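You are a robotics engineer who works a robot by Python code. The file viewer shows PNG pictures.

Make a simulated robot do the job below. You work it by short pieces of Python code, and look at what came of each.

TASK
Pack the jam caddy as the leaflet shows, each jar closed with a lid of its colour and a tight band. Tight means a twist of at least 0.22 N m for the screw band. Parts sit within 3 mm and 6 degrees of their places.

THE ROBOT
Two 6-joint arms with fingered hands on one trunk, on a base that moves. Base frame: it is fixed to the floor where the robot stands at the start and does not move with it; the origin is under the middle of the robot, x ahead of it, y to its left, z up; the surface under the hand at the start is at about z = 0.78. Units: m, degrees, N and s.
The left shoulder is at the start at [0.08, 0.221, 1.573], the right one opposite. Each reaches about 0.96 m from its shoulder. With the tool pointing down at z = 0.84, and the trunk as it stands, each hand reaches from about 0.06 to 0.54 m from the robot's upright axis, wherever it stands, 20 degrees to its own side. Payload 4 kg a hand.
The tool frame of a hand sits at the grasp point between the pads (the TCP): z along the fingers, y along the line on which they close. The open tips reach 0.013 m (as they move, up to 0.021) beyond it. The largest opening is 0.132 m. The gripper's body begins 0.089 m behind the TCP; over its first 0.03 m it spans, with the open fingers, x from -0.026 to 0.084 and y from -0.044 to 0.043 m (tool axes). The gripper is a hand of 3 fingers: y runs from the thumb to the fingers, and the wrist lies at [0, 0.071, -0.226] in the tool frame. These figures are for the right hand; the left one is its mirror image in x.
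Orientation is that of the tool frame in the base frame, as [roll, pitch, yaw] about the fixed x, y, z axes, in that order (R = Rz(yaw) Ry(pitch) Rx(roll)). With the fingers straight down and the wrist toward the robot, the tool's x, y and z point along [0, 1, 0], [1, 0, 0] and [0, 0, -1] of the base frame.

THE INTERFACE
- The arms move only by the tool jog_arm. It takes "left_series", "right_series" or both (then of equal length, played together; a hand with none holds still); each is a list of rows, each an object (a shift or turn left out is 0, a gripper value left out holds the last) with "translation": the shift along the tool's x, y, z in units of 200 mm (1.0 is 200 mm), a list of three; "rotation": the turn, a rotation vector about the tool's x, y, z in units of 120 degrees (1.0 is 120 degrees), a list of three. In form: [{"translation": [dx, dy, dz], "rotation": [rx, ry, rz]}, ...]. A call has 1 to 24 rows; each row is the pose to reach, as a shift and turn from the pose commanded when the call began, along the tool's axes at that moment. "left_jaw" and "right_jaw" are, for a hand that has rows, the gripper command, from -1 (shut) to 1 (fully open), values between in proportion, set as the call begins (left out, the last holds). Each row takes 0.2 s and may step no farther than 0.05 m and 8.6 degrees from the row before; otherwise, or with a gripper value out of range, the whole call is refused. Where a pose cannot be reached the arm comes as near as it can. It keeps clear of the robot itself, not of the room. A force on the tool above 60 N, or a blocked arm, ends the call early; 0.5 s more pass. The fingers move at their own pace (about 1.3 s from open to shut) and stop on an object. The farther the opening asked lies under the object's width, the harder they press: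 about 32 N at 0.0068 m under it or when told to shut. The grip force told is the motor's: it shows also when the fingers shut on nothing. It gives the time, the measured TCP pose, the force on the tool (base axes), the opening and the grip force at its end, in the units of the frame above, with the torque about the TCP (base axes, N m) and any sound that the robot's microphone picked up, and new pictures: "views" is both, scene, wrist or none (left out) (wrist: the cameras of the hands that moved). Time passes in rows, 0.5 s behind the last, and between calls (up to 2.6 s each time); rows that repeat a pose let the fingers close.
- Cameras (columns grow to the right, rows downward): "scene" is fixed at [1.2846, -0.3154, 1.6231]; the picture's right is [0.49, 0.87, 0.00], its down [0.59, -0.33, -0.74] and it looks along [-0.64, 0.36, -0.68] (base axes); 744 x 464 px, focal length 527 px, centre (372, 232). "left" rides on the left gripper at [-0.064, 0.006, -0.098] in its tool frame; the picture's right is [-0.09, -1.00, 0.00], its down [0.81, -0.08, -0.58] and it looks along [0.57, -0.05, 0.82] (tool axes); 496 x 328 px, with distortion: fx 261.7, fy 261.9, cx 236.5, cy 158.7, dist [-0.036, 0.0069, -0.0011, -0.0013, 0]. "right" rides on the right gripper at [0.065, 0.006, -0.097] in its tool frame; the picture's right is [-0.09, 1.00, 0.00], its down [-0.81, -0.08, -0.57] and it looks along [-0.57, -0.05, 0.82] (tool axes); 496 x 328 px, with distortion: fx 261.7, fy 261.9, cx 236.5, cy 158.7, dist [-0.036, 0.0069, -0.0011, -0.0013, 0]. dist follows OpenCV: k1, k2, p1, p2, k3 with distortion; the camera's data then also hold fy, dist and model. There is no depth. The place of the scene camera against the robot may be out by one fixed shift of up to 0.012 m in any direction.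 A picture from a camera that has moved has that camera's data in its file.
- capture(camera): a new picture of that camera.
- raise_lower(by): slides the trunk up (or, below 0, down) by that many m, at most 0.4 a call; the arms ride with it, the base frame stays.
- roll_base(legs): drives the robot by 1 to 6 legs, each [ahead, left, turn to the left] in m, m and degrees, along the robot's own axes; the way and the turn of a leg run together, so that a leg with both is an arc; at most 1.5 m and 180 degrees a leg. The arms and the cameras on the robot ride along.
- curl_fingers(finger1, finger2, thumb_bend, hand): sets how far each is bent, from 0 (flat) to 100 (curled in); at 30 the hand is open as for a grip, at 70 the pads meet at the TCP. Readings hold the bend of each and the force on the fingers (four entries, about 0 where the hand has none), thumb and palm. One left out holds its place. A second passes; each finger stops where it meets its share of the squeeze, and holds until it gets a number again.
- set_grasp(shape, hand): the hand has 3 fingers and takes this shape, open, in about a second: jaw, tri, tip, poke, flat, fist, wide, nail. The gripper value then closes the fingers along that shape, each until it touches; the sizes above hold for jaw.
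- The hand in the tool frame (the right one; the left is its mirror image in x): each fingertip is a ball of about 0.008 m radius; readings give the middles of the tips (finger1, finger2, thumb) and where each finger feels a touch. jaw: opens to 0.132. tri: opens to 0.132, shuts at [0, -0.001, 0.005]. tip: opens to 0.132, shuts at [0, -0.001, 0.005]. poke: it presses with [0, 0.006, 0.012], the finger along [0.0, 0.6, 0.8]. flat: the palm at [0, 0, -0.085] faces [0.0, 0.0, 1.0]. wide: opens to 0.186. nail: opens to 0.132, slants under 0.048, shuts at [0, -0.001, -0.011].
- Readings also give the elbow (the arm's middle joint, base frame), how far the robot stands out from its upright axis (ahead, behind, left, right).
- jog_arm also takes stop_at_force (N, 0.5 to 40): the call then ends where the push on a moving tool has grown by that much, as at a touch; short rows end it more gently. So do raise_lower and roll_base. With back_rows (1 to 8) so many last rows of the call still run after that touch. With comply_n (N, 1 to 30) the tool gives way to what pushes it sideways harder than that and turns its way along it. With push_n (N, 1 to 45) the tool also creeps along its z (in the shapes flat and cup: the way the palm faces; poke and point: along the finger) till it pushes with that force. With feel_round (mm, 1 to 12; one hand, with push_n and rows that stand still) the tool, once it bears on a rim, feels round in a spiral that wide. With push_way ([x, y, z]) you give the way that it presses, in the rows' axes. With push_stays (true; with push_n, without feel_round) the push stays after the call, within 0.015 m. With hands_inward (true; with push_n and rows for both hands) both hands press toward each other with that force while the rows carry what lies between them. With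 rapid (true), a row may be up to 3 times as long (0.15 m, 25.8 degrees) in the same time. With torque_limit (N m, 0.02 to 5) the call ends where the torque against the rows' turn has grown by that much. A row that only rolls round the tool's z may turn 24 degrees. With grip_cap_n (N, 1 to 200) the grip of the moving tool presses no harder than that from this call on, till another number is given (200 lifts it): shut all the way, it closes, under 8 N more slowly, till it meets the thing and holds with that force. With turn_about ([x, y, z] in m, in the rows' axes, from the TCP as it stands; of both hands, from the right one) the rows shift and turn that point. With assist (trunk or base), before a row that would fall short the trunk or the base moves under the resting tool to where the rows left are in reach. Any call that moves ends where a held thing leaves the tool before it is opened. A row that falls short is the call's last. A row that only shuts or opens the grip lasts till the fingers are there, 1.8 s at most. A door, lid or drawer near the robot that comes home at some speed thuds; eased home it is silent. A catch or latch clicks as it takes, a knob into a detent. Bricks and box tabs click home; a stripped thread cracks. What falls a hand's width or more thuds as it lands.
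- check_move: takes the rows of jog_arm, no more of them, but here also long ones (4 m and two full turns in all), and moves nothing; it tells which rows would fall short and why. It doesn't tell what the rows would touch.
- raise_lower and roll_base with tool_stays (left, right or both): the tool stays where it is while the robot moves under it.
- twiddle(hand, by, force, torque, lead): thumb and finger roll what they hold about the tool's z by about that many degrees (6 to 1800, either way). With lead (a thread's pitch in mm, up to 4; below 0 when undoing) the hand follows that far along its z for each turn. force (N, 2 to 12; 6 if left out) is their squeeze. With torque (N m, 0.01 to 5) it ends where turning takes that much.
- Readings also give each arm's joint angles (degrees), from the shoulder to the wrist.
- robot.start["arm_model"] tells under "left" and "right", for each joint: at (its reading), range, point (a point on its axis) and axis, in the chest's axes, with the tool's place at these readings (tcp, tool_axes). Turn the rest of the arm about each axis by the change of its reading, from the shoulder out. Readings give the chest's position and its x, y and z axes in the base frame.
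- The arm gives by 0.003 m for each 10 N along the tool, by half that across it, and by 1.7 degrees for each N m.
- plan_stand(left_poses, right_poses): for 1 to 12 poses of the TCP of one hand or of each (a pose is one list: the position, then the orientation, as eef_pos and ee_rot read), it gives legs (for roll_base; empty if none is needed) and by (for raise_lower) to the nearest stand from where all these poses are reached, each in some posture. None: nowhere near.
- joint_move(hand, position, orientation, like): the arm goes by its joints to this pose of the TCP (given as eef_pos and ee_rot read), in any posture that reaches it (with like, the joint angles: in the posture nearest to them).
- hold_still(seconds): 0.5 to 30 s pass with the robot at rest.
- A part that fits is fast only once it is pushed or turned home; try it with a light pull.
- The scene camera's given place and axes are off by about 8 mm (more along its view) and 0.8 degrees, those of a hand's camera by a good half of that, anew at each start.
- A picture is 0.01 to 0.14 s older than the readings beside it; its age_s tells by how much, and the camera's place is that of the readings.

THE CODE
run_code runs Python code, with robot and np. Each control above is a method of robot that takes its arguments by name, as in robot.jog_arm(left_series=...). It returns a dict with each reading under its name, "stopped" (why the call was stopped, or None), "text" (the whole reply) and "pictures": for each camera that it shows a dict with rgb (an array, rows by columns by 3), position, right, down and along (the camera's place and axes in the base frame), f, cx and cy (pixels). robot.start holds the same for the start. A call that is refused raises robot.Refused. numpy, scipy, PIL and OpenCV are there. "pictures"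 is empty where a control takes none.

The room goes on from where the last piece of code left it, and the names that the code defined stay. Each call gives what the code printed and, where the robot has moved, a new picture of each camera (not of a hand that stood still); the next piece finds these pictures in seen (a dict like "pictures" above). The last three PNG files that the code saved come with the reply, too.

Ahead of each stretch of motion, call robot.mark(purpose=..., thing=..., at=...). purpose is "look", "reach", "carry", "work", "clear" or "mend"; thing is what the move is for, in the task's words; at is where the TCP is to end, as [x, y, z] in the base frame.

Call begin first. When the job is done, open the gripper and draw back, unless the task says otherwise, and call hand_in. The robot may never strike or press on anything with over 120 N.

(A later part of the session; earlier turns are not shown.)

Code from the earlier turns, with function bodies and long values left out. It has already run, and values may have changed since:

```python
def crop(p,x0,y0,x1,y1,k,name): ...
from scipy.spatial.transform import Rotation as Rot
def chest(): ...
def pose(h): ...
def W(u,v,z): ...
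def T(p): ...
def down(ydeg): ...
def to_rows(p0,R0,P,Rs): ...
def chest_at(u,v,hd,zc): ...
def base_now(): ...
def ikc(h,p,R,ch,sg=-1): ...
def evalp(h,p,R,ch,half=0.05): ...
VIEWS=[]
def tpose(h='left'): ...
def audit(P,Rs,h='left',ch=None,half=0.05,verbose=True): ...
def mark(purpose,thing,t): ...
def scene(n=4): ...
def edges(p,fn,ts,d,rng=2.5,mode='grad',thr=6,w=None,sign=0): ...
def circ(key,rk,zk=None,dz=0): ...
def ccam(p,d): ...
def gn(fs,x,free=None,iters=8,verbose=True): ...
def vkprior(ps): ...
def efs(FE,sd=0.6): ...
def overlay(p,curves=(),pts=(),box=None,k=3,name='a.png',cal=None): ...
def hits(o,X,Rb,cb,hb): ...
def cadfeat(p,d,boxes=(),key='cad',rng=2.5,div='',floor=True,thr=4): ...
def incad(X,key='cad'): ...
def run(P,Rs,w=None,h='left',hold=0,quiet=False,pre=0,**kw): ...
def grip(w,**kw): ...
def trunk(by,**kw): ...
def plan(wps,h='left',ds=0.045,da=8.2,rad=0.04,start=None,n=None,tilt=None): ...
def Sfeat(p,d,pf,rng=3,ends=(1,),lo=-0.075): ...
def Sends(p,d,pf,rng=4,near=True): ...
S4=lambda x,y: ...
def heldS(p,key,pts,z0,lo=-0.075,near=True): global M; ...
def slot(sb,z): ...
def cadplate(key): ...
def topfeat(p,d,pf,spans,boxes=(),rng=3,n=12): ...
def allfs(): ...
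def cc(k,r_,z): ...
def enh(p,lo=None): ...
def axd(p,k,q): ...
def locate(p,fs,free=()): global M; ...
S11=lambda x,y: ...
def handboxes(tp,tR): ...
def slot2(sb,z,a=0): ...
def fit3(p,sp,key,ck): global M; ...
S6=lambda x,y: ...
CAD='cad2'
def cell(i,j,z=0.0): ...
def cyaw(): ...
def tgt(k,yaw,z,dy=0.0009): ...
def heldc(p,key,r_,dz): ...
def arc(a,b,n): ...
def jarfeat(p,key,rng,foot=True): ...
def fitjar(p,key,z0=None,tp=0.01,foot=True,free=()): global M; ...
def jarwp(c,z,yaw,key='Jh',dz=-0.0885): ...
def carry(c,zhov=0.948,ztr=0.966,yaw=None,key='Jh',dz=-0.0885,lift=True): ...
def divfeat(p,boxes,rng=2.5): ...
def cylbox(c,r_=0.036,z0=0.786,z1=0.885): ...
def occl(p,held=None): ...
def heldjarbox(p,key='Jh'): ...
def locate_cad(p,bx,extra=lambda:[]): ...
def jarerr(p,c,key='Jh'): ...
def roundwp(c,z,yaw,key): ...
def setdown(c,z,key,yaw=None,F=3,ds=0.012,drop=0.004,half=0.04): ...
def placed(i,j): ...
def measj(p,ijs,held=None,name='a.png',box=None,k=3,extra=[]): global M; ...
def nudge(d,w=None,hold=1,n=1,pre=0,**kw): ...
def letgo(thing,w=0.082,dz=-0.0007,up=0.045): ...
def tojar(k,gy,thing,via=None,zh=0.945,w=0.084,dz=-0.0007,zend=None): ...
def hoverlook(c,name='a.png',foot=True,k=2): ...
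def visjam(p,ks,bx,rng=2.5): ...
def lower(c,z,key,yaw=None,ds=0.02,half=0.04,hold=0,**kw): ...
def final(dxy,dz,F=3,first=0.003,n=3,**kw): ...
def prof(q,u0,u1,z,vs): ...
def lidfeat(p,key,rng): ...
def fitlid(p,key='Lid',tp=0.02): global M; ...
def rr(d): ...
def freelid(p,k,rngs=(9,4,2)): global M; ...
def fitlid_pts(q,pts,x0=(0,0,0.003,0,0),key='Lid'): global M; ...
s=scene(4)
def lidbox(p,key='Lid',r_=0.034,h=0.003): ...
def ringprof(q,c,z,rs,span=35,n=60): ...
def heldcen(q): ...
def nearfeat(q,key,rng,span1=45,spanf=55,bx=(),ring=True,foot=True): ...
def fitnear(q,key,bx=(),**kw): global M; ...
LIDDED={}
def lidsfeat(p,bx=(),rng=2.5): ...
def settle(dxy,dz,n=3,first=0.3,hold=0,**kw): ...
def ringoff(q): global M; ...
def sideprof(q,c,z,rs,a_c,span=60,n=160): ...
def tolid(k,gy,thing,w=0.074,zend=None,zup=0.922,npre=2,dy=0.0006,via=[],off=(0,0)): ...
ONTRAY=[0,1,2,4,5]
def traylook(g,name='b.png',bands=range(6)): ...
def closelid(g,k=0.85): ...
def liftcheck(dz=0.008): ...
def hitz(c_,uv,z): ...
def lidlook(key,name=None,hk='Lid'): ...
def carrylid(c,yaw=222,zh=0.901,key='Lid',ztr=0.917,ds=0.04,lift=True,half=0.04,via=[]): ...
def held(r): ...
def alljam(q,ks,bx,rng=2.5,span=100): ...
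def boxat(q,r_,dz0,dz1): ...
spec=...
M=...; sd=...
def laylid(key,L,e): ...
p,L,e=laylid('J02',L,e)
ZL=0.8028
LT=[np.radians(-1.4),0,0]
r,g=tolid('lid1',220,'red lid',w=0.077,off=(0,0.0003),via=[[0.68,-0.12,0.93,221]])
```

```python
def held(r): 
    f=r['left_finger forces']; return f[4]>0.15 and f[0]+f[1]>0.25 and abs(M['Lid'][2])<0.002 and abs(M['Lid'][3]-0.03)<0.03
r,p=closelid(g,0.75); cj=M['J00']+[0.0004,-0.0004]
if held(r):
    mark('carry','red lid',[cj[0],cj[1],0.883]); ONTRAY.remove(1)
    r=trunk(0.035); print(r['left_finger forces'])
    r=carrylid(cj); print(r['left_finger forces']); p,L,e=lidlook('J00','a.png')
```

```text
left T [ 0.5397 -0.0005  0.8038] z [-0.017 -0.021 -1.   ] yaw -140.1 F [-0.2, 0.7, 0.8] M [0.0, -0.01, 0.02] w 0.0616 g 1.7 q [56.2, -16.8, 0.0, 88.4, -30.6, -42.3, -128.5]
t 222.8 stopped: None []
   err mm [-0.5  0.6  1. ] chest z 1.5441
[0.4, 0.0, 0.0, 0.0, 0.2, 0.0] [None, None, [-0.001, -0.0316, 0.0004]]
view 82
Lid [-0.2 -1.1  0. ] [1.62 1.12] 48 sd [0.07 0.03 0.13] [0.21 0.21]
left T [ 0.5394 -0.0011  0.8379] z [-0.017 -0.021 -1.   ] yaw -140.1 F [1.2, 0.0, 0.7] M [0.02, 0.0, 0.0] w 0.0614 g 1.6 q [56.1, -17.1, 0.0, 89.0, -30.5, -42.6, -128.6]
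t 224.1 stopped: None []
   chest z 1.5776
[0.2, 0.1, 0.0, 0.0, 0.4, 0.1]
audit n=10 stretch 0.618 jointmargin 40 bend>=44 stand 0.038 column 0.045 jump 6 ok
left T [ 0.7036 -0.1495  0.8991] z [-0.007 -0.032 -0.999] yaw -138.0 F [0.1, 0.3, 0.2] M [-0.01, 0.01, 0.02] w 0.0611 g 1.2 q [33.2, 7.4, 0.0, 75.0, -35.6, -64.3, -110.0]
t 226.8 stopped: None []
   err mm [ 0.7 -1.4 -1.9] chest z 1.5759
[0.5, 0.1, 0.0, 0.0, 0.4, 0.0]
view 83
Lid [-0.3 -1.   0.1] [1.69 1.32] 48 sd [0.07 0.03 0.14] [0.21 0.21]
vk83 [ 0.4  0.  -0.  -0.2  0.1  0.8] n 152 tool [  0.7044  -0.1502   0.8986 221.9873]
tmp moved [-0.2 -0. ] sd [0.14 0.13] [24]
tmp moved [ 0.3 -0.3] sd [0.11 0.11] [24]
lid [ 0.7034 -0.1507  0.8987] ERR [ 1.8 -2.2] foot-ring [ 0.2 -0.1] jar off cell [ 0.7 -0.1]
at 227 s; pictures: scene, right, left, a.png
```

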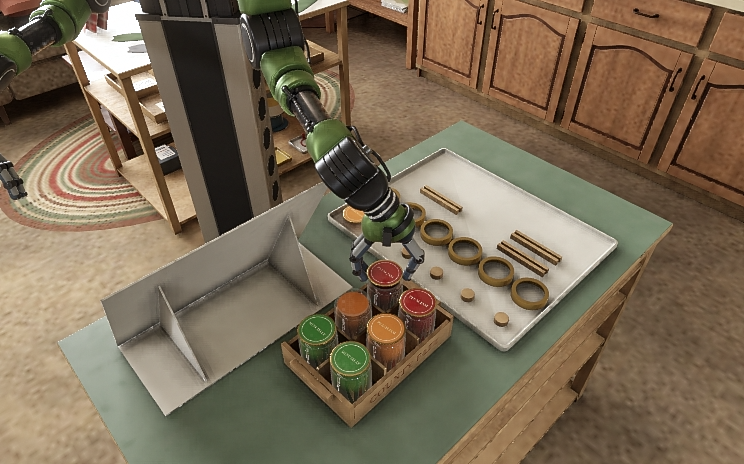

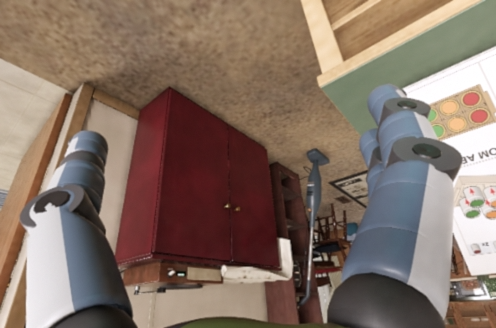

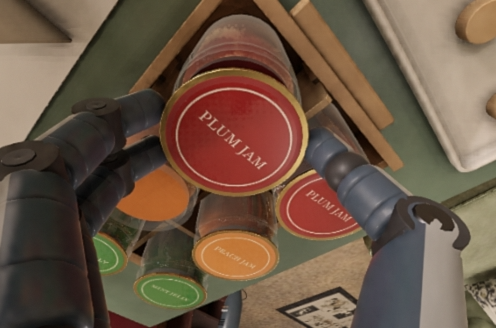

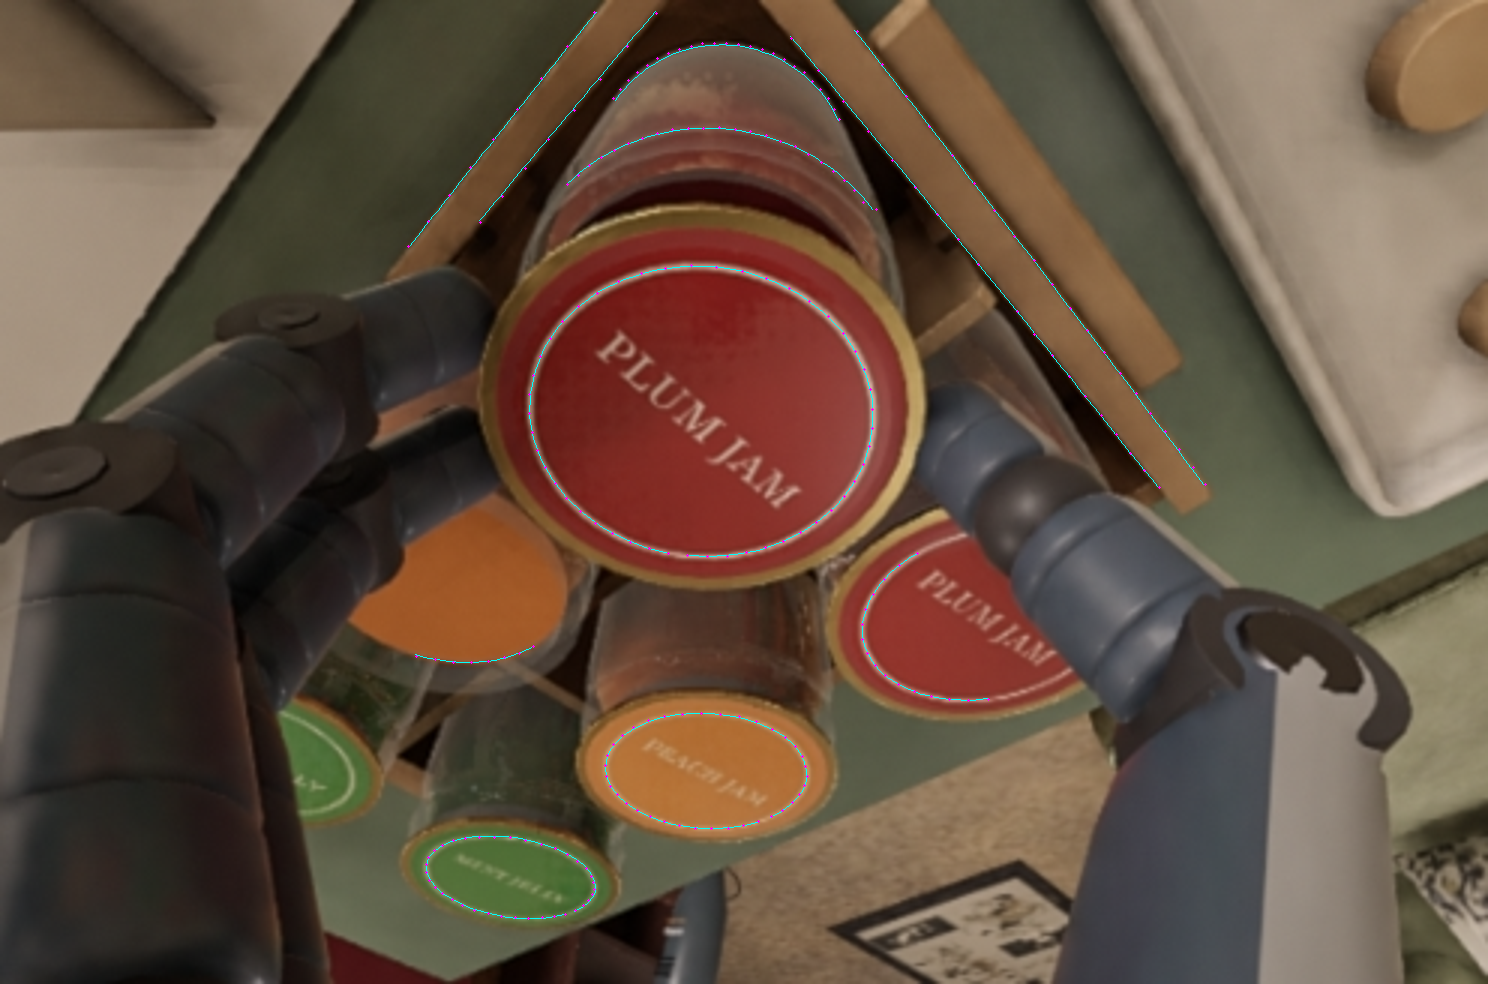

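```python
p,L,e=laylid('J00',L,e*1.1)
```

```text
left T [ 0.7031 -0.1472  0.8888] z [-0.007 -0.032 -0.999] yaw -138.0 F [0.1, -0.6, -0.7] M [-0.01, -0.03, 0.04] w 0.0612 g 0.8 q [33.5, 7.5, 0.0, 73.3, -36.0, -62.7, -109.1]
t 227.8 stopped: None []
   err mm [ 0.3  1.1 -0.4] chest z 1.5759
view 84
Lid [-0.3 -1.   0.1] [1.75 1.35] 48 sd [0.07 0.03 0.14] [0.21 0.21]
vk84 [-0.3 -0.4 -0.1  0.1  0.4  0.4] n 148 tool [  0.703   -0.1478   0.8888 222.0057]
tmp moved [-0.2 -0. ] sd [0.13 0.13] [24]
tmp moved [ 0.1 -0.3] sd [0.12 0.11] [22]
lid [ 0.7021 -0.1483  0.8888] ERR [0.5 0.3] foot-ring [ 0.4 -0.1] jar off cell [ 0.6 -0.2]
left T [ 0.7022 -0.1475  0.8846] z [-0.007 -0.032 -0.999] yaw -138.0 F [0.6, 0.6, 0.5] M [0.03, 0.05, 0.01] w 0.0612 g 1.5 q [33.4, 7.6, 0.0, 72.3, -36.3, -62.1, -108.5]
t 228.5 stopped: None []
   err mm [-0.4  0.6  1.5] chest z 1.5759
[0.5, 0.2, 0.0, 0.1, 1.0, 0.1] [[-0.0097, 0.0321, 0.0051], None, [-0.0015, -0.031, 0.004]]
view 85
Lid [-0.3 -1.  -0. ] [1.77 1.4 ] 48 sd [0.07 0.03 0.14] [0.2  0.21]
vk85 [ 0.2 -0.4  0.4 -0.  -0.1  0.3] n 144 tool [  0.7026  -0.148    0.8845 221.9799]
tmp moved [-0.3  0.1] sd [0.13 0.13] [24]
tmp moved [ 0.2 -0.2] sd [0.11 0.12] [14]
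lid [ 0.7017 -0.1485  0.8845] ERR [0.1 0.2] foot-ring [ 0.2 -0.1] jar off cell [ 0.6 -0.2]
at 229 s; pictures: scene, left
```

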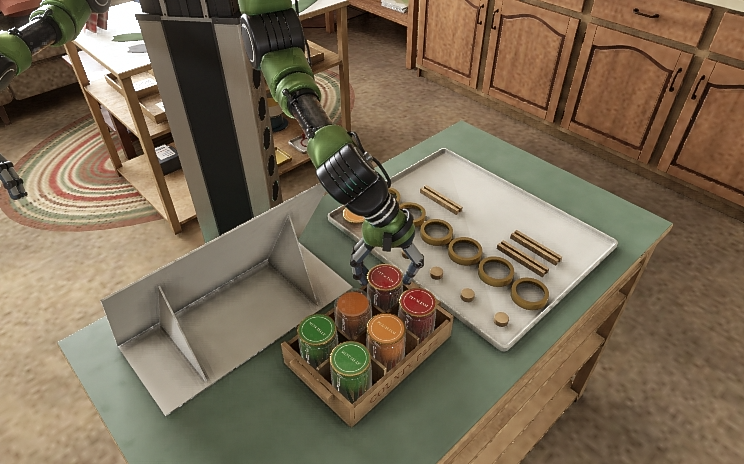

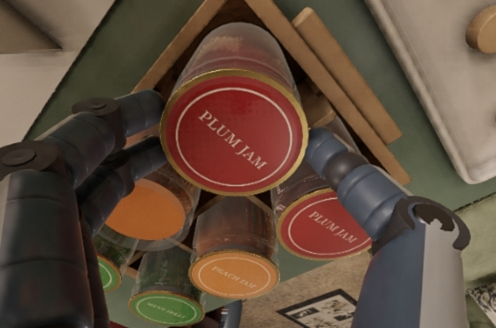

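```python
r=nudge([0,0,-0.0017],hold=1); p,L,e=lidlook('J00')
if np.hypot(*e)<0.0007 and L[2]<0.8837:
    M['Lj00']=L[:2].copy(); LIDDED['J00']='Lj00'
    r,g=tolid('lid0',225,'orange lid',w=0.074,zend=ZL+0.022,via=[[0.62,-0.05,0.93,223]]); p=traylook(g)
```

```text
left T [ 0.7023 -0.1478  0.8818] z [-0.007 -0.032 -0.999] yaw -138.0 F [-1.0, 0.1, 1.2] M [0.01, 0.02, 0.01] w 0.0612 g 1.1 q [33.5, 7.6, 0.0, 72.1, -36.3, -61.8, -108.4]
t 229.1 stopped: None []
   err mm [-0.4  0.2 -1. ] chest z 1.5759
view 86
Lid [-0.3 -1.1 -0.1] [1.71 1.24] 48 sd [0.07 0.03 0.14] [0.21 0.21]
vk86 [-0.  -0.5  1.  -0.3 -0.3  0.3] n 135 tool [  0.7022  -0.1474   0.8831 221.9755]
tmp moved [-0.2  0.1] sd [0.13 0.13] [24]
tmp moved [ 0.1 -0.1] sd [0.12 0.16] [13]
lid [ 0.7012 -0.1479  0.883 ] ERR [-0.4  0.7] foot-ring [ 0.4 -0.2] jar off cell [ 0.6 -0.2]
at 229 s; pictures: scene
```

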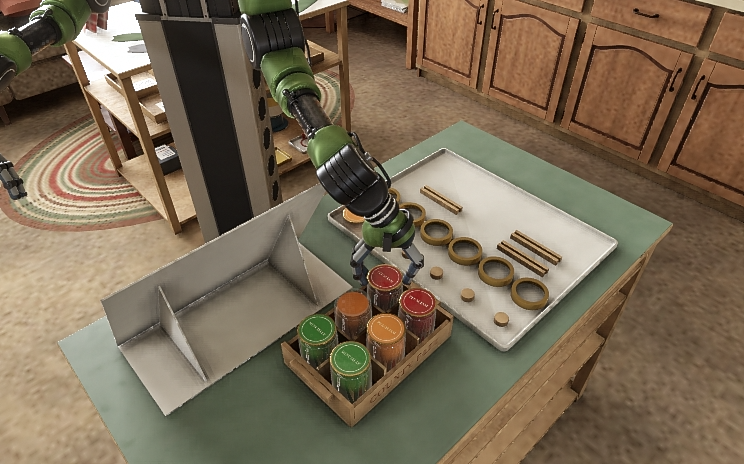

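```python
M['Lj00']=L[:2].copy(); LIDDED['J00']='Lj00'
r,g=tolid('lid0',225,'orange lid',w=0.073,zend=ZL+0.018,via=[[0.62,-0.05,0.93,223]]); p=traylook(g)
```

```text
audit n=12 stretch 0.620 jointmargin 36 bend>=40 stand 0.048 column -0.001 jump 8 NOT OK
Traceback (most recent call last):
  File "code138", line 2, in <module>
    r,g=tolid('lid0',225,'orange lid',w=0.073,zend=ZL+0.018,via=[[0.62,-0.05,0.93,223]]); p=traylook(g)
        ~~~~~^^^^^^^^^^^^^^^^^^^^^^^^^^^^^^^^^^^^^^^^^^^^^^^^^^^^^^^^^^^^^^^^^^^^^^^^^^^
  File "code119", line 6, in tolid
    P,Rs=plan(wps,ds=0.042,rad=0.03,tilt=LT); assert audit(P,Rs,half=0.048)
                                                     ~~~~~^^^^^^^^^^^^^^^^^
AssertionError
at 229 s; pictures: none, as the robot has not moved
```

```python
for y in (210,215,220,225):
    for z in (0.92,0.87,0.84,0.82,0.803):
        print(y,z,[round(evalp('left',W(*tgt('lid0',y,z)[:3]),down(y)@Rot.from_rotvec(LT).as_matrix(),ch_,0.045)[2],3) for ch_ in (chest(),chest_at(*base_now(),1.586))], ikc('left',W(*tgt('lid0',y,z)[:3]),down(y),chest())[0].round(0))
p0,R0=pose('left')
def chk(wps,tilt=None):
    P=np.array([W(*w_[:3]) for w_ in wps]); Rs=np.array([down(w_[3])@Rot.from_rotvec(tilt if tilt is not None else [0,0,0]).as_matrix() for w_ in wps]); print(robot.check_move(left_series=to_rows(*pose('left'),P,Rs))['text'])
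g=tgt('lid0',225,ZL)
chk([[0.70,-0.148,0.93,222],[0.55,-0.02,0.92,222],[g[0],g[1],0.87,225],[g[0],g[1],0.82,225],g],LT)
```

```text
210 0.92 [np.float64(0.005), np.float64(0.007)] [  62.  -34.    0.  114.  -18.  -42. -153.]
210 0.87 [np.float64(0.012), np.float64(0.015)] [  62.  -32.    0.  104.  -21.  -35. -149.]
210 0.84 [np.float64(0.018), np.float64(0.02)] [  62.  -30.    0.   97.  -23.  -31. -145.]
210 0.82 [np.float64(0.022), np.float64(0.025)] [  62.  -28.    0.   92.  -25.  -28. -143.]
210 0.803 [np.float64(0.026), np.float64(0.029)] [  62.  -27.    0.   88.  -28.  -26. -140.]
215 0.92 [np.float64(0.001), np.float64(0.003)] [  60.  -34.    0.  114.  -23.  -45. -143.]
215 0.87 [np.float64(0.008), np.float64(0.011)] [  60.  -31.    0.  103.  -27.  -38. -138.]
215 0.84 [np.float64(0.014), np.float64(0.017)] [  60.  -29.    0.   97.  -30.  -34. -135.]
215 0.82 [np.float64(0.019), np.float64(0.021)] [  60.  -28.    0.   92.  -32.  -32. -132.]
215 0.803 [np.float64(0.023), np.float64(0.026)] [  60.  -26.    0.   88.  -35.  -29. -129.]
220 0.92 [np.float64(-0.002), np.float64(-0.001)] [  58.  -33.    0.  113.  -28.  -48. -135.]
220 0.87 [np.float64(0.005), np.float64(0.007)] [  58.  -31.    0.  103.  -31.  -42. -129.]
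220 0.84 [np.float64(0.012), np.float64(0.014)] [  58.  -29.    0.   97.  -34.  -38. -126.]
220 0.82 [np.float64(0.016), np.float64(0.019)] [  58.  -27.    0.   92.  -37.  -35. -122.]
220 0.803 [np.float64(0.021), np.float64(0.023)] [  58.  -26.    0.   88.  -39.  -33. -120.]
225 0.92 [np.float64(-0.005), np.float64(-0.004)] [  56.  -33.    0.  113.  -31.  -52. -127.]
225 0.87 [np.float64(0.003), np.float64(0.004)] [  56.  -30.    0.  103.  -35.  -45. -122.]
225 0.84 [np.float64(0.01), np.float64(0.011)] [  56.  -28.    0.   96.  -38.  -42. -118.]
225 0.82 [np.float64(0.015), np.float64(0.016)] [  56.  -27.    0.   92.  -40.  -39. -115.]
225 0.803 [np.float64(0.019), np.float64(0.021)] [  56.  -25.    0.   88.  -42.  -37. -112.]
left hand would fall short: row 3, 4 (row 3: the arm would meet the robot's body; short by 0.043 m and 1.0 degrees; another posture of the arm reaches the last pose; with assist the robot looks for a place from which the rows are in reach)
left fingertips at the last pose, as now bent (base frame): [[0.412, 0.082, 0.798], [0.432, 0.069, 0.799], [0.463, 0.142, 0.798]]
at 229 s; pictures: scene
```

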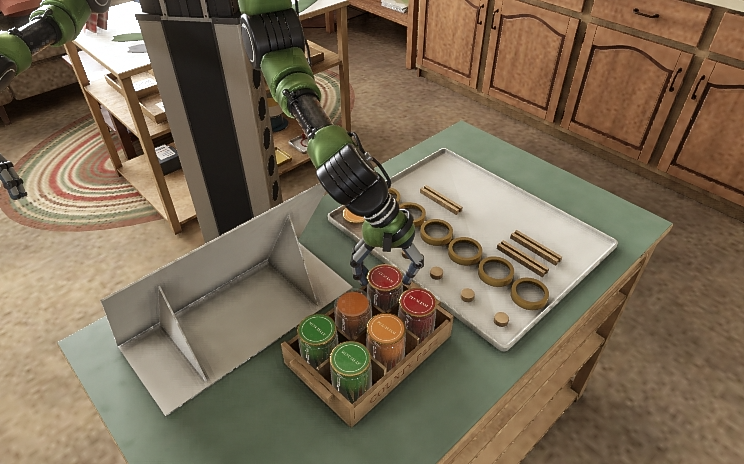

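```python
for wl in ([[0.70,-0.148,0.93,222],[0.62,-0.03,0.92,218],[0.52,0.0,0.85,214],[0.47,0,0.826,214],[g[0],g[1],0.82,217],[g[0],g[1],0.812,222],[g[0],g[1],0.807,224],[g[0],g[1],0.803,225]],
           [[0.70,-0.148,0.93,222],[0.62,-0.03,0.92,222],[0.52,0.0,0.85,222],[0.47,0,0.826,222],[g[0],g[1],0.82,222],[g[0],g[1],0.812,222],[g[0],g[1],0.807,222],[g[0],g[1],0.803,222]]):
    chk(wl,LT)
q=VIEWS[81]; crop(seen['scene'],315,185,405,245,12,'a.png')
c_=ccam(seen['scene'],dict(M)); ln=[np.array([W(u,v,0.798) for v in np.linspace(-0.05,0.12,10)]) for u in (0.402,0.407)]+[np.array([W(u,v,0.798) for u in np.linspace(0.41,0.6,10)]) for v in (-0.0525,-0.057)]
s=scene(4); overlay(s,ln,box=(315,175,405,255),k=12,name='a.png')
```

```text
every row is in reach
left fingertips at the last pose, as now bent (base frame): [[0.412, 0.082, 0.799], [0.432, 0.069, 0.8], [0.463, 0.142, 0.798]]
every row is in reach
left fingertips at the last pose, as now bent (base frame): [[0.41, 0.084, 0.799], [0.43, 0.07, 0.8], [0.464, 0.141, 0.798]]
Traceback (most recent call last):
  File "code140", line 5, in <module>
    c_=ccam(seen['scene'],dict(M)); ln=[np.array([W(u,v,0.798) for v in np.linspace(-0.05,0.12,10)]) for u in (0.402,0.407)]+[np.array([W(u,v,0.798) for u in np.linspace(0.41,0.6,10)]) for v in (-0.0525,-0.057)]
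  File "code25", line 5, in ccam
    c=cor(p,d)
  File "code21", line 8, in cor
    c=(cal or CAL)[p['cam']]; M=np.stack([p['right'],p['down'],p['along']],1); u_,_,vt=np.linalg.svd(M); M=u_@vt
                   ~^^^^^^^
KeyError: 'cam'
at 229 s; pictures: scene, a.png
```

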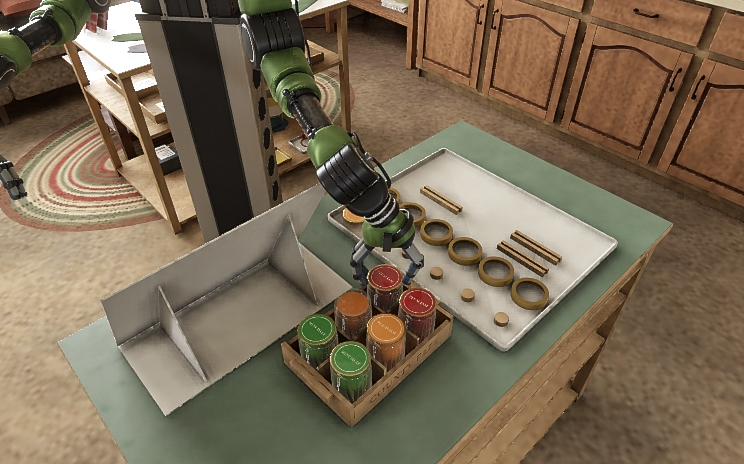

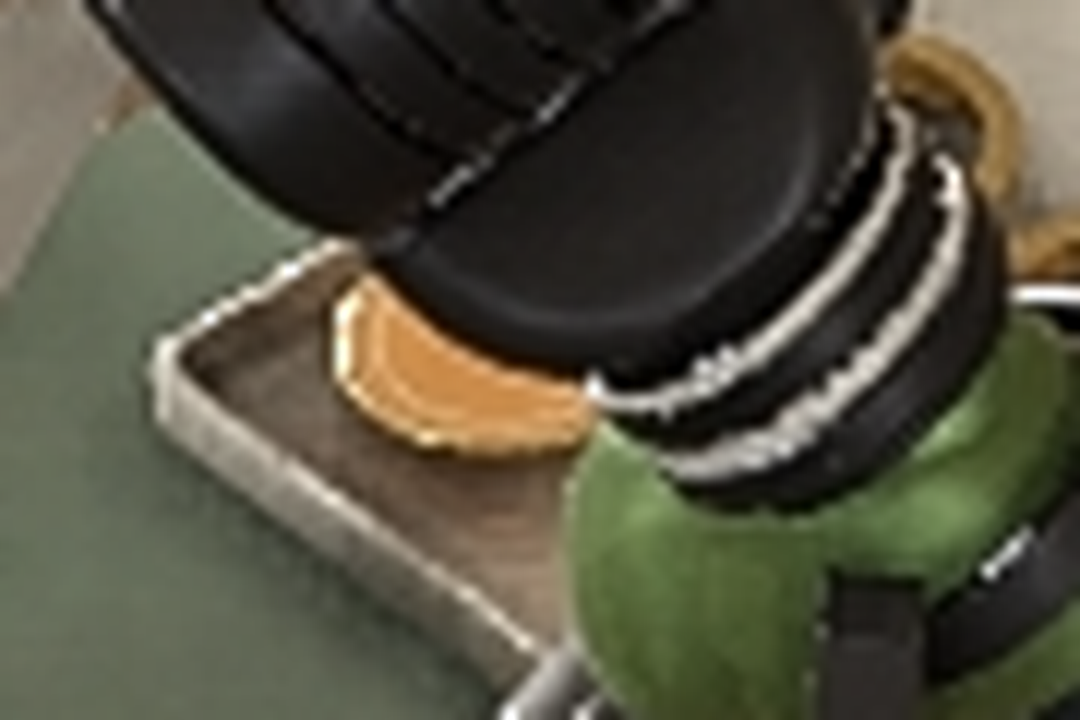

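```python
t=tpose(); g=tgt('lid0',224,ZL,0.0006); mark('reach','orange lid',g)
P,Rs=plan([[t[0],t[1],0.93,t[3]],[0.63,-0.025,0.92,221],[0.53,0.0,0.85,220],[0.475,0,0.824,220],[g[0]+0.0005,g[1]+0.0005,0.821,220]],ds=0.042,rad=0.03,tilt=LT); assert audit(P,Rs,half=0.048)
p0,R0=pose('left'); P=np.r_[[p0]*2,P]; Rs=np.r_[[R0]*2,Rs]
print(robot.check_move(left_series=to_rows(p0,R0,P,Rs))['text'])
r=run(P,Rs,w=0.073,hold=1); p=traylook(g)
```

```text
audit n=11 stretch 0.620 jointmargin 39 bend>=36 stand 0.048 column 0.016 jump 7 ok
every row is in reach
left fingertips at the last pose, as now bent (base frame): [[0.41, 0.085, 0.817], [0.429, 0.071, 0.818], [0.466, 0.141, 0.816]]
left T [ 0.4554 -0.0007  0.8235] z [-0.024 -0.018 -1.   ] yaw -139.8 F [0.2, 0.9, -0.2] M [0.01, -0.02, 0.02] w 0.0734 g 0.1 q [59.4, -27.5, 0.0, 93.3, -32.6, -36.2, -127.5]
t 232.9 stopped: None []
   err mm [-1.4 -0.   2.5] chest z 1.577
view 87
rms 0.90 n 86 it 4
vk87 [ 0.5  0.   1.  -0.2  0.2 -0.1] tool [  0.4551  -0.0003   0.8243 220.1362]
rms 0.78 n 78 it 3
vk87 [ 0.6  0.   1.  -0.7  0.7 -0.1] tool [  0.4551  -0.0003   0.8243 220.1388]
to go mm [  1.1  -0.9 -21.5] tips z [0.8194 0.8208 0.8185]
at 233 s; pictures: scene, left, b.png
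```

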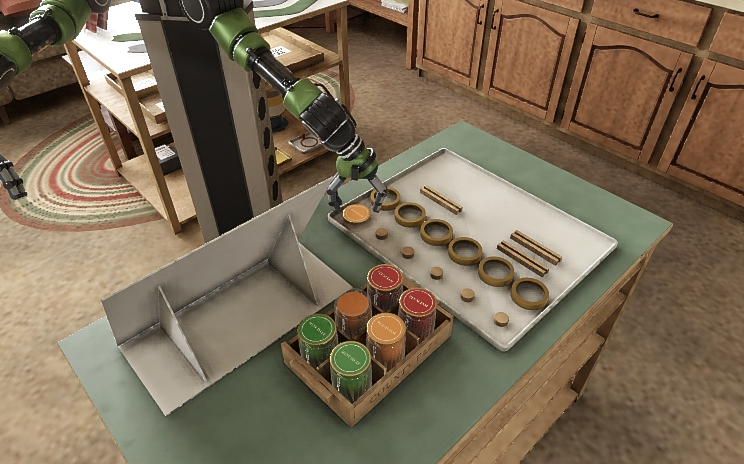

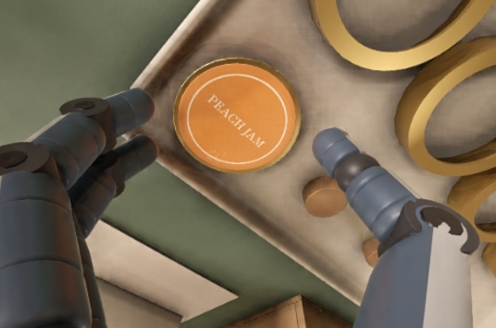

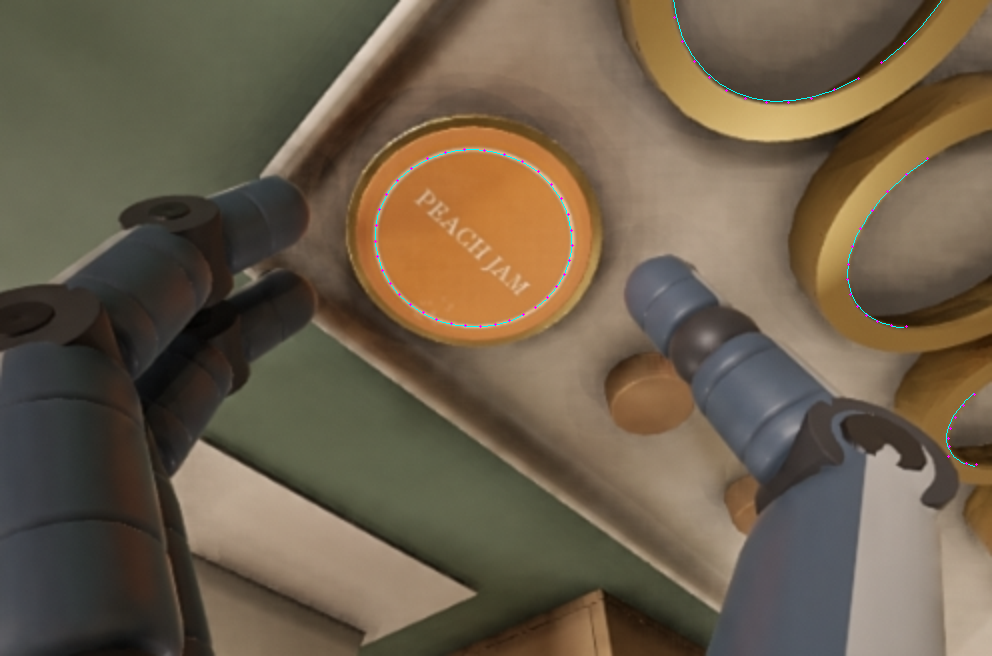

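```python
c_=ccam(p,dict(M)); print([hitz(c_,np.array(a)/2,0.798).round(4) for a in ((375,55),(330,110),(420,395),(520,460))])
e_=[g[0]+0.0013,g[1]+0.0010,ZL+0.0002,223.5]
P,Rs=plan([[e_[0],e_[1],0.816,221],e_],n=3,tilt=LT); print(robot.check_move(left_series=to_rows(*pose('left'),P,Rs))['text'])
r=run(P,Rs,hold=1); print(r['left_finger forces']); p=traylook(g)
```

```text
[array([0.4089, 0.0144]), array([ 0.409 , -0.0023]), array([ 0.4843, -0.0543]), array([ 0.5309, -0.0516])]
every row is in reach
left fingertips at the last pose, as now bent (base frame): [[0.411, 0.08, 0.795], [0.431, 0.067, 0.796], [0.469, 0.148, 0.795]]
left T [0.4595 0.001  0.8009] z [-0.02  -0.014 -1.   ] yaw -136.8 F [0.3, -0.9, 0.3] M [0.04, -0.05, 0.03] w 0.0731 g 0.1 q [58.0, -24.8, 0.0, 87.3, -38.4, -35.7, -118.3]
t 233.9 stopped: None []
   err mm [ 1.9  1.2 -2.1] chest z 1.577
[0.6, 0.1, 0.0, 0.1, 0.9, 0.0]
view 88
rms 0.80 n 78 it 3
vk88 [ 0.2 -0.5  0.8 -0.7  0.9 -0.3] tool [  0.4596   0.0002   0.8017 223.1564]
rms 0.76 n 75 it 2
vk88 [ 0.2 -0.5  0.8 -0.9  1.2 -0.1] tool [  0.4597   0.0002   0.8017 223.1672]
to go mm [-3.4 -1.3  1.1] tips z [0.797  0.798  0.7962]
at 234 s; pictures: scene, left, b.png
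```

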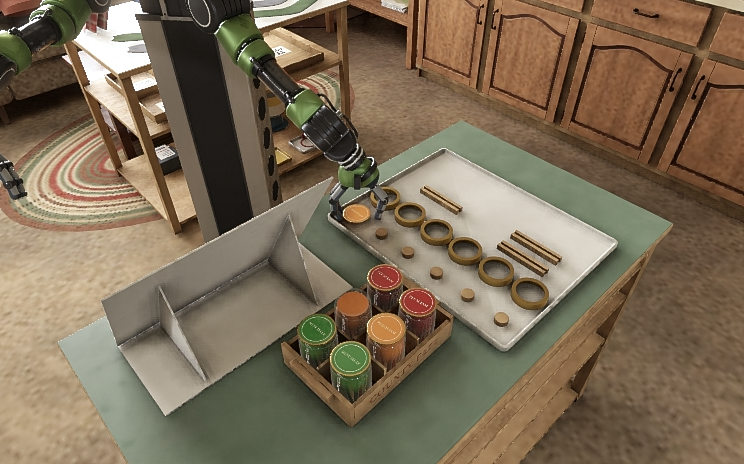

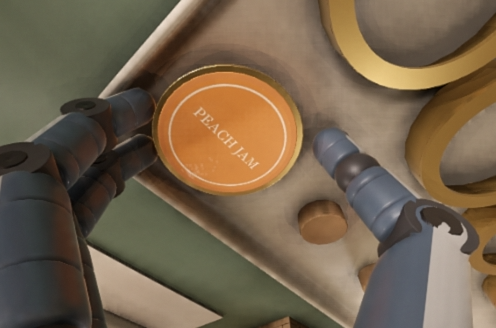

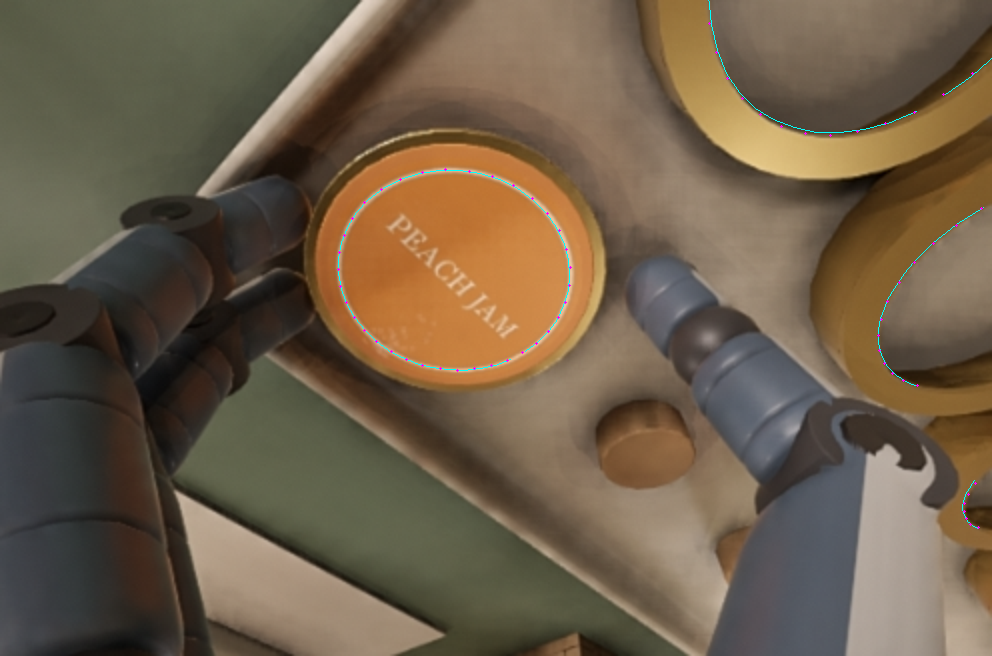

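```python
g[2]=ZL+0.0004
r,p=closelid(g,0.75); print(held(r))
```

```text
left T [ 0.4564 -0.0013  0.8017] z [-0.021 -0.013 -1.   ] yaw -136.8 F [-0.3, 0.3, 0.5] M [-0.01, 0.0, 0.02] w 0.0618 g 1.2 q [57.6, -25.3, 0.0, 87.7, -38.6, -35.9, -117.8]
t 235.0 stopped: None []
   err mm [-0.8 -0.4 -1.1] chest z 1.577
[0.3, 0.0, 0.1, 0.0, 0.4, 0.0] [None, None, [0.0001, -0.0326, 0.0013]]
view 89
Lid [-0.  -1.1  0.2] [1.64 0.86] 48 sd [0.07 0.03 0.13] [0.21 0.21]
True
at 235 s; pictures: scene, left
```

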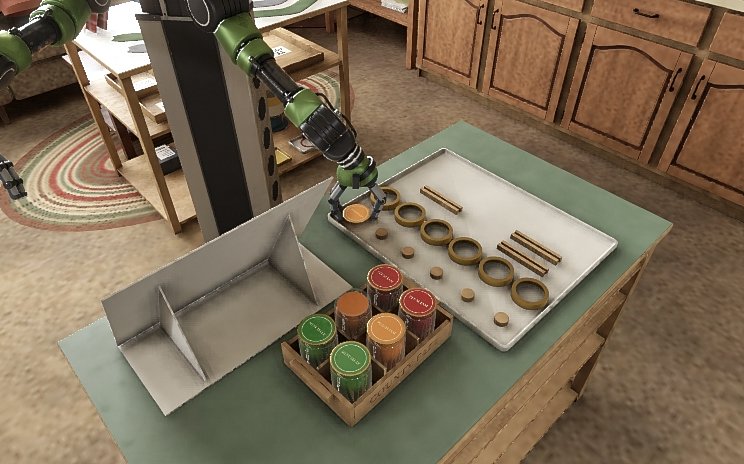

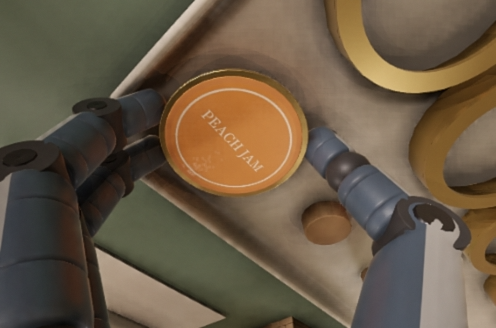

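```python
cj=M['J01']+[0.0004,-0.0004]; mark('carry','orange lid',[cj[0],cj[1],0.883]); t=tpose(); wp,tl=roundwp(cj,0.901,222,'Lid')
P,Rs=plan([[t[0]+0.001,t[1]+0.001,0.812,221],[t[0]+0.012,0,0.825,219],[0.53,0.0,0.855,219],[0.62,-0.02,0.918,220],[0.695,-0.12,0.921,221],[wp[0],wp[1]+0.012,0.917,222],wp],ds=0.036,rad=0.02,tilt=tl)
P=np.r_[[W(t[0]+0.0005,t[1]+0.0005,0.809)],[W(t[0]+0.003,t[1]+0.001,0.819)],P]; Rs=np.r_[[pose('left')[1]],[down(221)@Rot.from_rotvec(LT).as_matrix()],Rs]
assert audit(P,Rs,half=0.04); tx=robot.check_move(left_series=to_rows(*pose('left'),P,Rs))['text']; print(tx); print(T(P[:5]))
if tx.startswith('every'):
    ONTRAY.remove(0); r=run(P,Rs,hold=1); print(r['left_finger forces']); p,L,e=lidlook('J01','a.png')
```

```text
audit n=17 stretch 0.641 jointmargin 40 bend>=36 stand 0.056 column 0.018 jump 7 ok
every row is in reach
left fingertips at the last pose, as now bent (base frame): [[0.707, -0.079, 0.897], [0.727, -0.093, 0.898], [0.761, -0.02, 0.897]]
[[ 0.4569 -0.0008  0.809 ]
 [ 0.4594 -0.0003  0.819 ]
 [ 0.4576 -0.0005  0.8101]
 [ 0.4754 -0.      0.8279]
 [ 0.506   0.      0.8433]]
left T [ 0.703  -0.2283  0.9015] z [-0.01  -0.033 -0.999] yaw -138.2 F [-0.1, -0.5, -1.1] M [-0.02, 0.01, 0.03] w 0.0611 g 1.0 q [23.5, 12.1, 0.0, 69.4, -37.7, -69.3, -101.3]
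t 238.9 stopped: None []
   err mm [-1.7  1.9  0.7] chest z 1.5768
[0.4, 0.1, 0.0, 0.0, 0.5, 0.0]
view 90
Lid [ 0.  -0.8  0.4] [1.67 1.62] 48 sd [0.07 0.03 0.13] [0.2 0.2]
vk90 [ 0.3 -0.2  0.2  0.6  0.5  0.5] n 129 tool [  0.7039  -0.2291   0.9015 221.8218]
tmp moved [-0.2 -0.6] sd [0.14 0.14] [24]
tmp moved [ 0.3 -0.5] sd [0.13 0.12] [22]
lid [ 0.7033 -0.2296  0.902 ] ERR [-0.3  1.4] foot-ring [ 0.2 -0.4] jar off cell [-0.5  0.1]
at 239 s; pictures: scene, left, a.png
```

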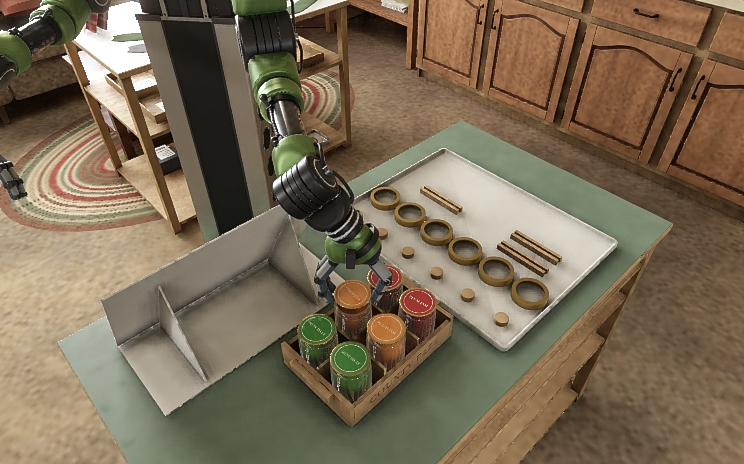

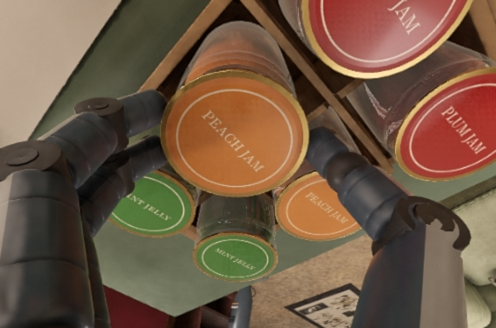

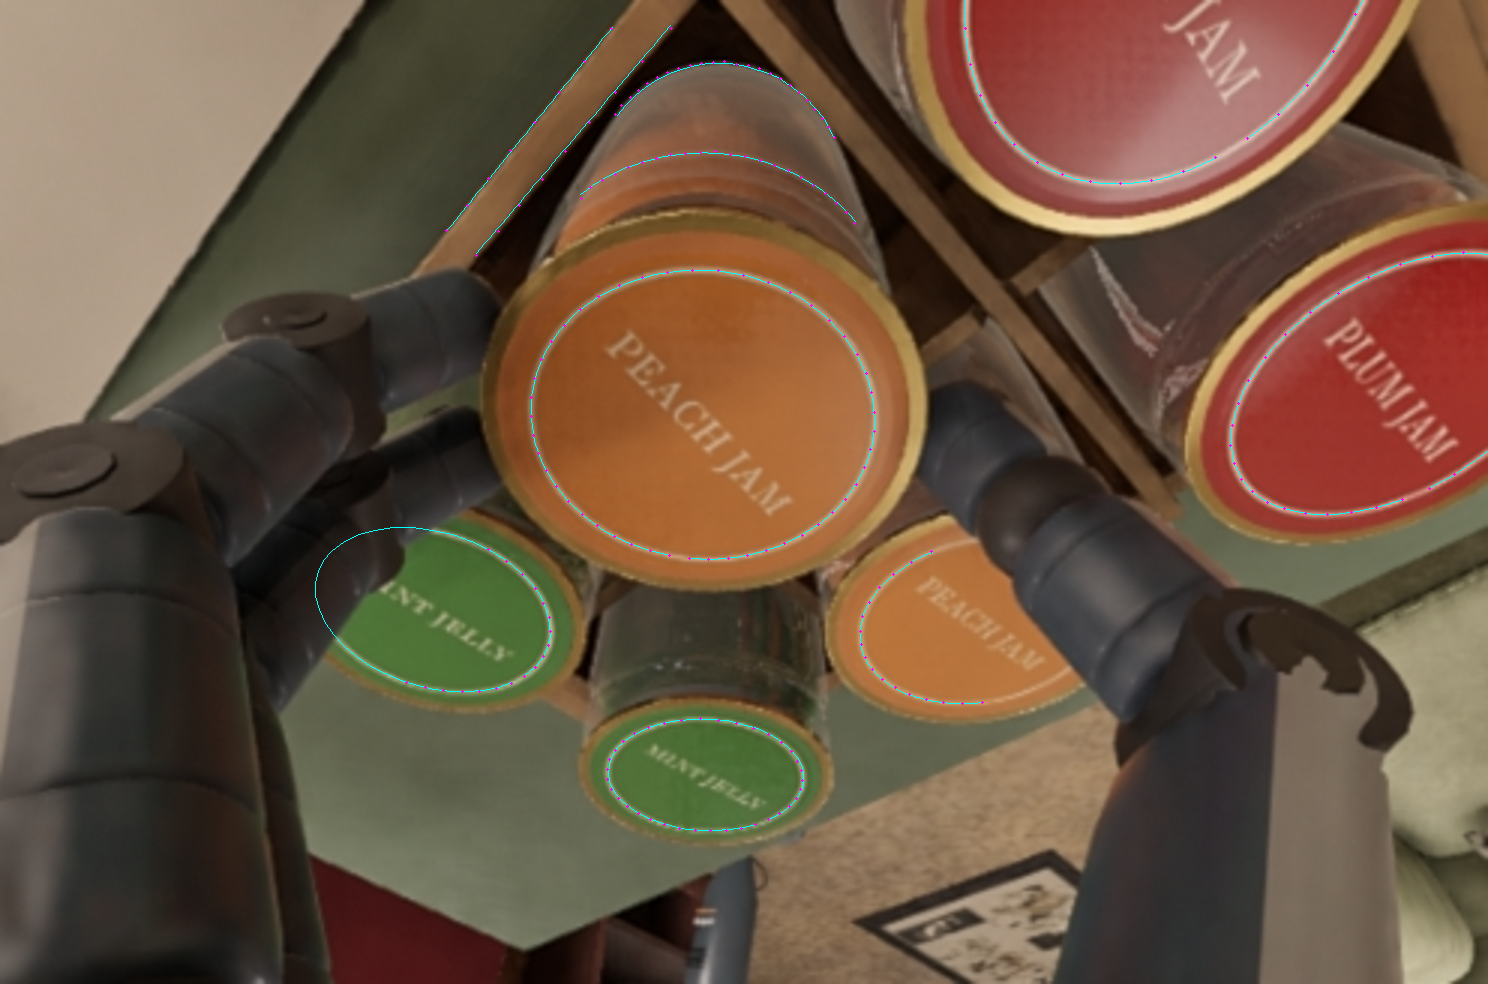

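```python
def laylid(key,L,e):
    r=settle(-0.8*e,0.8893-L[2],n=2,first=0.5,hold=1); p,L,e=lidlook(key)
    if np.hypot(*e)<0.0015:
        r=settle(-0.8*e*(np.hypot(*e)>0.0004),0.8826-L[2],n=2,first=0.4,hold=1); print(r['left_finger forces'],r.get('left_touch')); p,L,e=lidlook(key)
    return p,L,e
p,L,e=laylid('J01',L,e)
```

```text
left T [ 0.7041 -0.2304  0.8895] z [-0.009 -0.034 -0.999] yaw -138.1 F [0.4, 0.6, 0.9] M [-0.02, 0.01, 0.03] w 0.0611 g 0.9 q [23.5, 13.0, 0.0, 66.2, -38.2, -67.3, -99.6]
t 239.8 stopped: None []
   err mm [-0.  -0.2  0.6] chest z 1.5768
view 91
Lid [ 0.  -0.8  0.4] [1.67 1.64] 48 sd [0.07 0.03 0.13] [0.2 0.2]
vk91 [ 0.9 -0.1 -0.1  0.2  0.3  0.7] n 125 tool [  0.7046  -0.2307   0.8894 221.8327]
tmp moved [-0.2 -0.1] sd [0.14 0.13] [23]
tmp moved [ 0.6 -0.4] sd [0.18 0.15] [6]
lid [ 0.7041 -0.2313  0.8899] ERR [ 0.2 -0.2] foot-ring [-0.2 -0.1] jar off cell [-0.2  0.1]
left T [ 0.7048 -0.2308  0.8828] z [-0.012 -0.034 -0.999] yaw -138.1 F [0.2, 0.4, 0.9] M [0.0, 0.0, 0.0] w 0.0611 g 1.3 q [23.5, 13.6, 0.0, 64.0, -38.6, -66.2, -98.6]
t 240.7 stopped: None []
   err mm [ 0.2 -0.   0.6] chest z 1.5768
[1.3, 0.1, 0.1, 0.0, 0.7, 0.0] [[-0.0111, 0.0313, 0.0053], None, [-0.0004, -0.0313, 0.0037]]
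view 92
Lid [-0.3 -1.   0.9] [1.66 1.1 ] 48 sd [0.07 0.03 0.13] [0.2 0.2]
vk92 [ 0.5 -0.1 -0.3  0.4  0.4  1. ] n 121 tool [  0.7051  -0.2309   0.882  221.8439]
tmp moved [-0.4 -0. ] sd [0.13 0.13] [24]
tmp moved [0.2 0. ] sd [0.12 0.11] [20]
lid [ 0.7041 -0.2313  0.883 ] ERR [ 0.5 -0.4] foot-ring [ 0.1 -0.4] jar off cell [-0.4  0.2]
at 241 s; pictures: scene, left
```

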